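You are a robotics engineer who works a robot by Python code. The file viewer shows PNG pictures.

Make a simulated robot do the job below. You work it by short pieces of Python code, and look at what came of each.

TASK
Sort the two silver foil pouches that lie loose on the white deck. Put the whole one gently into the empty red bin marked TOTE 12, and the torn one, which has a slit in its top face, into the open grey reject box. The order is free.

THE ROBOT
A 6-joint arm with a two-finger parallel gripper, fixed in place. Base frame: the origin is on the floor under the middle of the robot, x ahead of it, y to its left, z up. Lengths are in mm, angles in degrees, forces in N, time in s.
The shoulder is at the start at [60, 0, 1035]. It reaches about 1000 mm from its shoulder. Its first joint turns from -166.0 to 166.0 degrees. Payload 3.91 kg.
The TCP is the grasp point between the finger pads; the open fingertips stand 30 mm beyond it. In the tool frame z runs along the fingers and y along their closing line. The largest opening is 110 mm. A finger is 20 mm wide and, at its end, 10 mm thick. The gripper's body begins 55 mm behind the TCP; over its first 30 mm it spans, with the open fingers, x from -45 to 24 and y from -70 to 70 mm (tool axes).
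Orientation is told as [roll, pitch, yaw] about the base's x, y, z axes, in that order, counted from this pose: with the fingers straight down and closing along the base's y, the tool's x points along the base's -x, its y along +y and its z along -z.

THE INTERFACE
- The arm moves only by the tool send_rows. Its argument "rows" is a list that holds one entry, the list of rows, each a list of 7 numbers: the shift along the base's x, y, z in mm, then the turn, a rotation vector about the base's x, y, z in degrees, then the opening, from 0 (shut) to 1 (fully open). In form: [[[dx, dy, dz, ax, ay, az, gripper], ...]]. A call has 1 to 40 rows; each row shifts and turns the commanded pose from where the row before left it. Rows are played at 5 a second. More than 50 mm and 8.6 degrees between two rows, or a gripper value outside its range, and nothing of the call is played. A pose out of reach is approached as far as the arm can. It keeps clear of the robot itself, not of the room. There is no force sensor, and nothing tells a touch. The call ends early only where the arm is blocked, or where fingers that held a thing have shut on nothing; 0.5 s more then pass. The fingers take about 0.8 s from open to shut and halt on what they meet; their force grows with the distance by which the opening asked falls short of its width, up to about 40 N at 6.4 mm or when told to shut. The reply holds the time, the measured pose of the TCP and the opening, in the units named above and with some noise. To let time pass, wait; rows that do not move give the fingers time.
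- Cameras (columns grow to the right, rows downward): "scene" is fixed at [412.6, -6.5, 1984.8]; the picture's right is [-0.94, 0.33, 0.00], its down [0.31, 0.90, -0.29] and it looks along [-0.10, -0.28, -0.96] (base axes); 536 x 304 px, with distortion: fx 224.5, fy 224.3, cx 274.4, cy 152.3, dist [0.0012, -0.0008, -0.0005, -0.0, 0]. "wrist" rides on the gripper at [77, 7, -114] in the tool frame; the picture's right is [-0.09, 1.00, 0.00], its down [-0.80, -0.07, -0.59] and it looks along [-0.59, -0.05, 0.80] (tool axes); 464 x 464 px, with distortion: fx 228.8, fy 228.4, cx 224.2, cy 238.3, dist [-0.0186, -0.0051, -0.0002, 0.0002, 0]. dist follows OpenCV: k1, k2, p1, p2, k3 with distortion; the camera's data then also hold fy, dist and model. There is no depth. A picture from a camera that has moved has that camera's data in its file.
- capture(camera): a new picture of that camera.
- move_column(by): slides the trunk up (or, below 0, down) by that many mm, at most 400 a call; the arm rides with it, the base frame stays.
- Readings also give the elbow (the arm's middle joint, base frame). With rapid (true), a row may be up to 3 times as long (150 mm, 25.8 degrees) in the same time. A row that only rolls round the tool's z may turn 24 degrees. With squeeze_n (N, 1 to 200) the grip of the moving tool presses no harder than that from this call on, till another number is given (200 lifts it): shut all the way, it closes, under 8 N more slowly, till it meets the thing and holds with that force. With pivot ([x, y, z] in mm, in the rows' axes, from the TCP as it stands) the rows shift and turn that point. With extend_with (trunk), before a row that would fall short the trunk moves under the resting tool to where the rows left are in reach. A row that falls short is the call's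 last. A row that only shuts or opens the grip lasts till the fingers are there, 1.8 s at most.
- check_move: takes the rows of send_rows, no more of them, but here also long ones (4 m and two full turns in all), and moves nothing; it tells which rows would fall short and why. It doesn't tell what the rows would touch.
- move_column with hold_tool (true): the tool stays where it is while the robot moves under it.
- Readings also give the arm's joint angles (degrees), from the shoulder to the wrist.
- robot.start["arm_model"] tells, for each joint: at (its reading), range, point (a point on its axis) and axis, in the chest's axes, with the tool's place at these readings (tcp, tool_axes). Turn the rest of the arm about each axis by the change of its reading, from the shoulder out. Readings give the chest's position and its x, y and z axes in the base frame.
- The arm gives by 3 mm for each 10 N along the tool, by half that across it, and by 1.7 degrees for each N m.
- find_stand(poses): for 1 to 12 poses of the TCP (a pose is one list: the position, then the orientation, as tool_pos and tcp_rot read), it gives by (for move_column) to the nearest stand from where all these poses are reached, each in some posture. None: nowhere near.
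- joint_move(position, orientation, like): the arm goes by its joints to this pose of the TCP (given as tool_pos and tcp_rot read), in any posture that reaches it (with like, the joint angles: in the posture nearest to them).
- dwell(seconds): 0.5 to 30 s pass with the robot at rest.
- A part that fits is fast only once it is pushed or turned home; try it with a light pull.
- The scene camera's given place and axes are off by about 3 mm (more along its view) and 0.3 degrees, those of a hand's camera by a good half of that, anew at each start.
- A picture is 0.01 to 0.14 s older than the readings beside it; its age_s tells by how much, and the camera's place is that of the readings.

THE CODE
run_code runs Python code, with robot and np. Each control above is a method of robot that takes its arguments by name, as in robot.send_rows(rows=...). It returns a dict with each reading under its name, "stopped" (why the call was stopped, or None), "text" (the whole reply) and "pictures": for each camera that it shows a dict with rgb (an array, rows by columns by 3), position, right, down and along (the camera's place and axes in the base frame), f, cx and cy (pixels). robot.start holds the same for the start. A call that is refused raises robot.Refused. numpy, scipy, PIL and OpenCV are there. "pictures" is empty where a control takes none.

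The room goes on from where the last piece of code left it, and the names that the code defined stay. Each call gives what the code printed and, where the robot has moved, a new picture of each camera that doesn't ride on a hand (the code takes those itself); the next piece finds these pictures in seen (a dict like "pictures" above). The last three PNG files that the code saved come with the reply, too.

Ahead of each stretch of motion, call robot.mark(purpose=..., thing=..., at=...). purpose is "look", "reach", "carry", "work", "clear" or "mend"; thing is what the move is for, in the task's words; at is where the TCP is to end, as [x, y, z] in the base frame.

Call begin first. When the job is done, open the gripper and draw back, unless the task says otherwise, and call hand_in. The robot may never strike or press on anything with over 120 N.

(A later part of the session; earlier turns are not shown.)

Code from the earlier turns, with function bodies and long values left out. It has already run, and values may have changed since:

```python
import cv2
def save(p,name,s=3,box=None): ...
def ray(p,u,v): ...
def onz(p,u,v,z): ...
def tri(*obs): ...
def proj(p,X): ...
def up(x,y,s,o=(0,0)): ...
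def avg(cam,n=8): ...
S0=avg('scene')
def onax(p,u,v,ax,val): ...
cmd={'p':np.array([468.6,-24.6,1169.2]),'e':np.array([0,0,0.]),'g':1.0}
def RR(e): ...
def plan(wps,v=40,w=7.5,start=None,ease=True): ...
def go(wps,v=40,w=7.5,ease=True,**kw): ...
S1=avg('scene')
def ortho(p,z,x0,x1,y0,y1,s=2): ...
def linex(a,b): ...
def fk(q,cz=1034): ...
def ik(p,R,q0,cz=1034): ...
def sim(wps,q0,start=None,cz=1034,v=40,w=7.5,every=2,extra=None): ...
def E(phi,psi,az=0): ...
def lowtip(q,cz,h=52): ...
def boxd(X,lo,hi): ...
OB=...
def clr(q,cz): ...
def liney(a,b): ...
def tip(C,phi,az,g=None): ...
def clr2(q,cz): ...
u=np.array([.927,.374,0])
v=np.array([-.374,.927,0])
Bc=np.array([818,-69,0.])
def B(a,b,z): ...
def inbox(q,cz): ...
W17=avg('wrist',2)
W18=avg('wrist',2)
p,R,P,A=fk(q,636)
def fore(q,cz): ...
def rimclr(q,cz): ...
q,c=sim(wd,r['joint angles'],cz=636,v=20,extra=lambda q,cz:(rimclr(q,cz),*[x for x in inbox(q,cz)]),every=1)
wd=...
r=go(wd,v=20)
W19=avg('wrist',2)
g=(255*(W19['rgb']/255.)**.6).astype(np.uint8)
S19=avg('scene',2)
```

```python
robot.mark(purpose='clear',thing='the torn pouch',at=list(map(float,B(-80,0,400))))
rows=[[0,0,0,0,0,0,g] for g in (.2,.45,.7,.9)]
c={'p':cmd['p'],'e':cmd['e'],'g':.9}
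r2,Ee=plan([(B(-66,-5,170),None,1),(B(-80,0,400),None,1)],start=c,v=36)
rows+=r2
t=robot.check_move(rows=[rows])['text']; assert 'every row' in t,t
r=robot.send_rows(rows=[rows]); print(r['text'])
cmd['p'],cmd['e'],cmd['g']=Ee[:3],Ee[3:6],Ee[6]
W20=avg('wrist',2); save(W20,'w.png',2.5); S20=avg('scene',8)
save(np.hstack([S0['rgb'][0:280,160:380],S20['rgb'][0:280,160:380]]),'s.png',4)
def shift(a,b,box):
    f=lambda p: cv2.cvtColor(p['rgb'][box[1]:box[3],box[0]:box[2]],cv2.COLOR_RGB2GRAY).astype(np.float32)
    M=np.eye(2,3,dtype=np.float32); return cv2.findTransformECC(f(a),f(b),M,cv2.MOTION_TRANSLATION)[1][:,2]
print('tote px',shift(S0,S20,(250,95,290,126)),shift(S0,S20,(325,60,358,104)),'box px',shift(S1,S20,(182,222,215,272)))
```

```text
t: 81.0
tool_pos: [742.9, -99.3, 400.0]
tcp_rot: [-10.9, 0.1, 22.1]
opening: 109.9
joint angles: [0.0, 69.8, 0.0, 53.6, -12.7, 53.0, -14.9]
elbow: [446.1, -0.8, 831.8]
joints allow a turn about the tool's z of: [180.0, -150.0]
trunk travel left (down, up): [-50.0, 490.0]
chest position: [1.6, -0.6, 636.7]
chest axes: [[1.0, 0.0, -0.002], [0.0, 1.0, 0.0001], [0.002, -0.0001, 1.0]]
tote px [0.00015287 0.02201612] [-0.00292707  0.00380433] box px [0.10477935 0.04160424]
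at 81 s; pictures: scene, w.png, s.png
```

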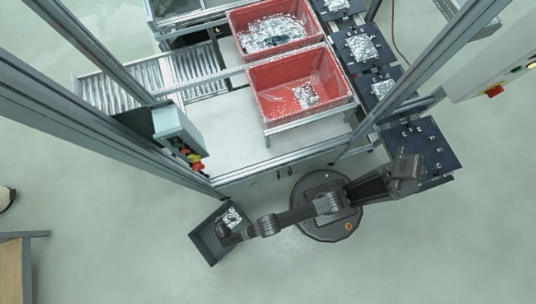

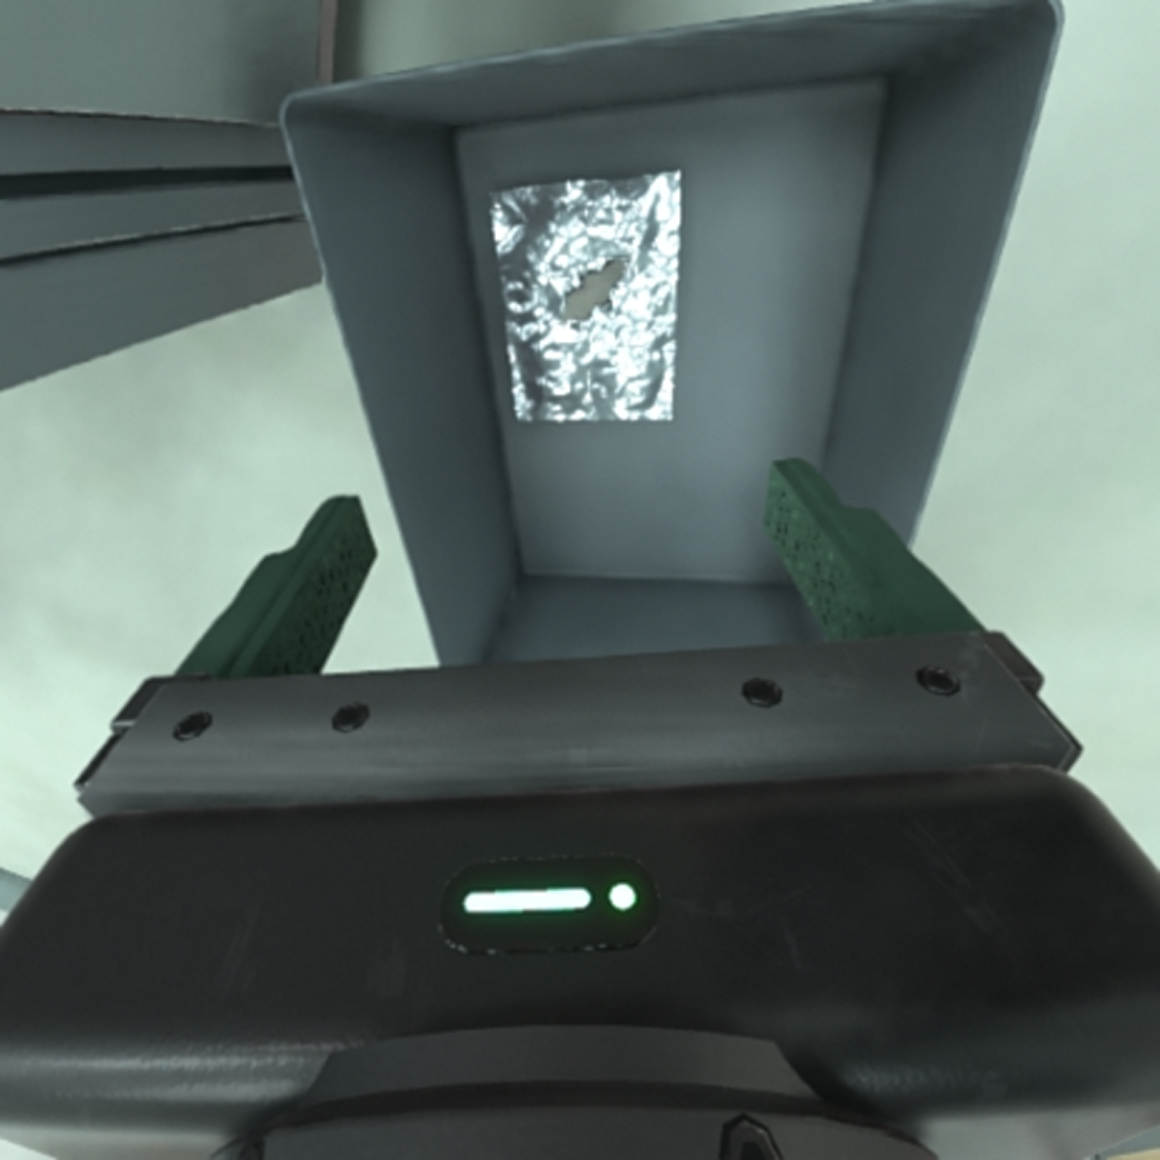

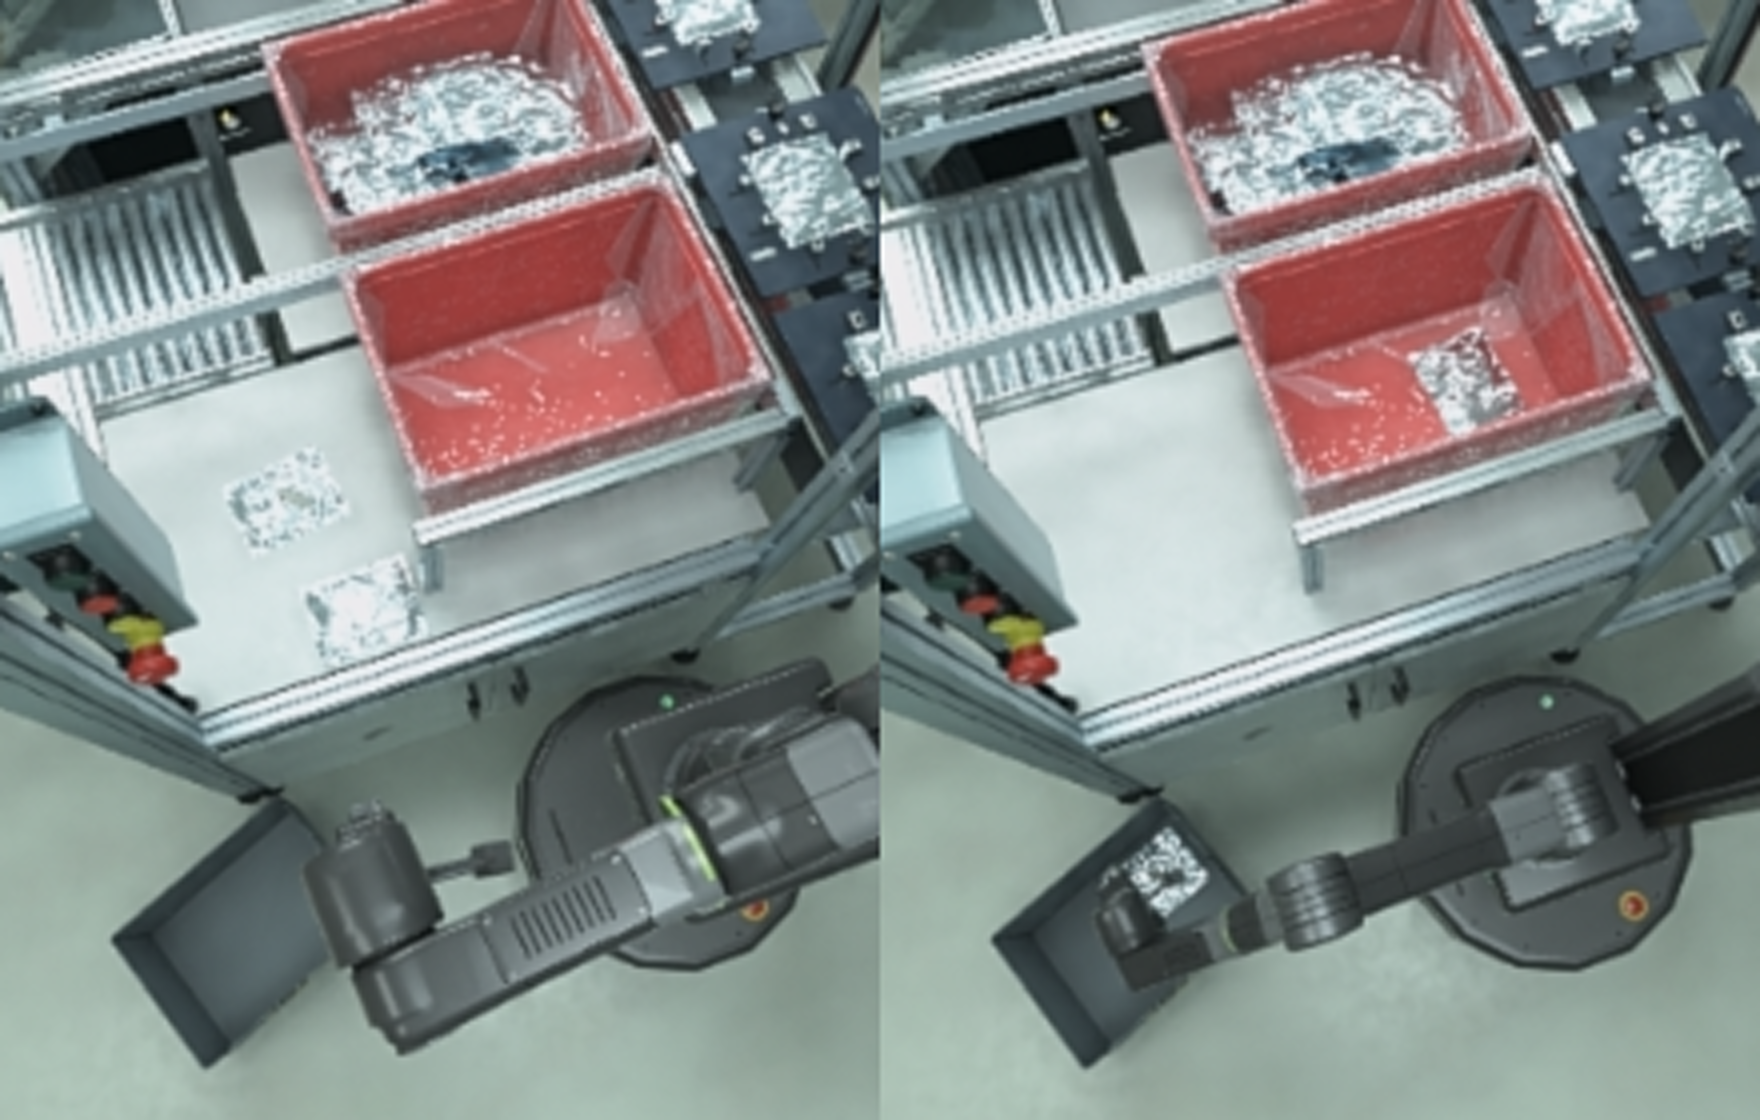

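Request:
hand_in()

```text
Handed in.
```

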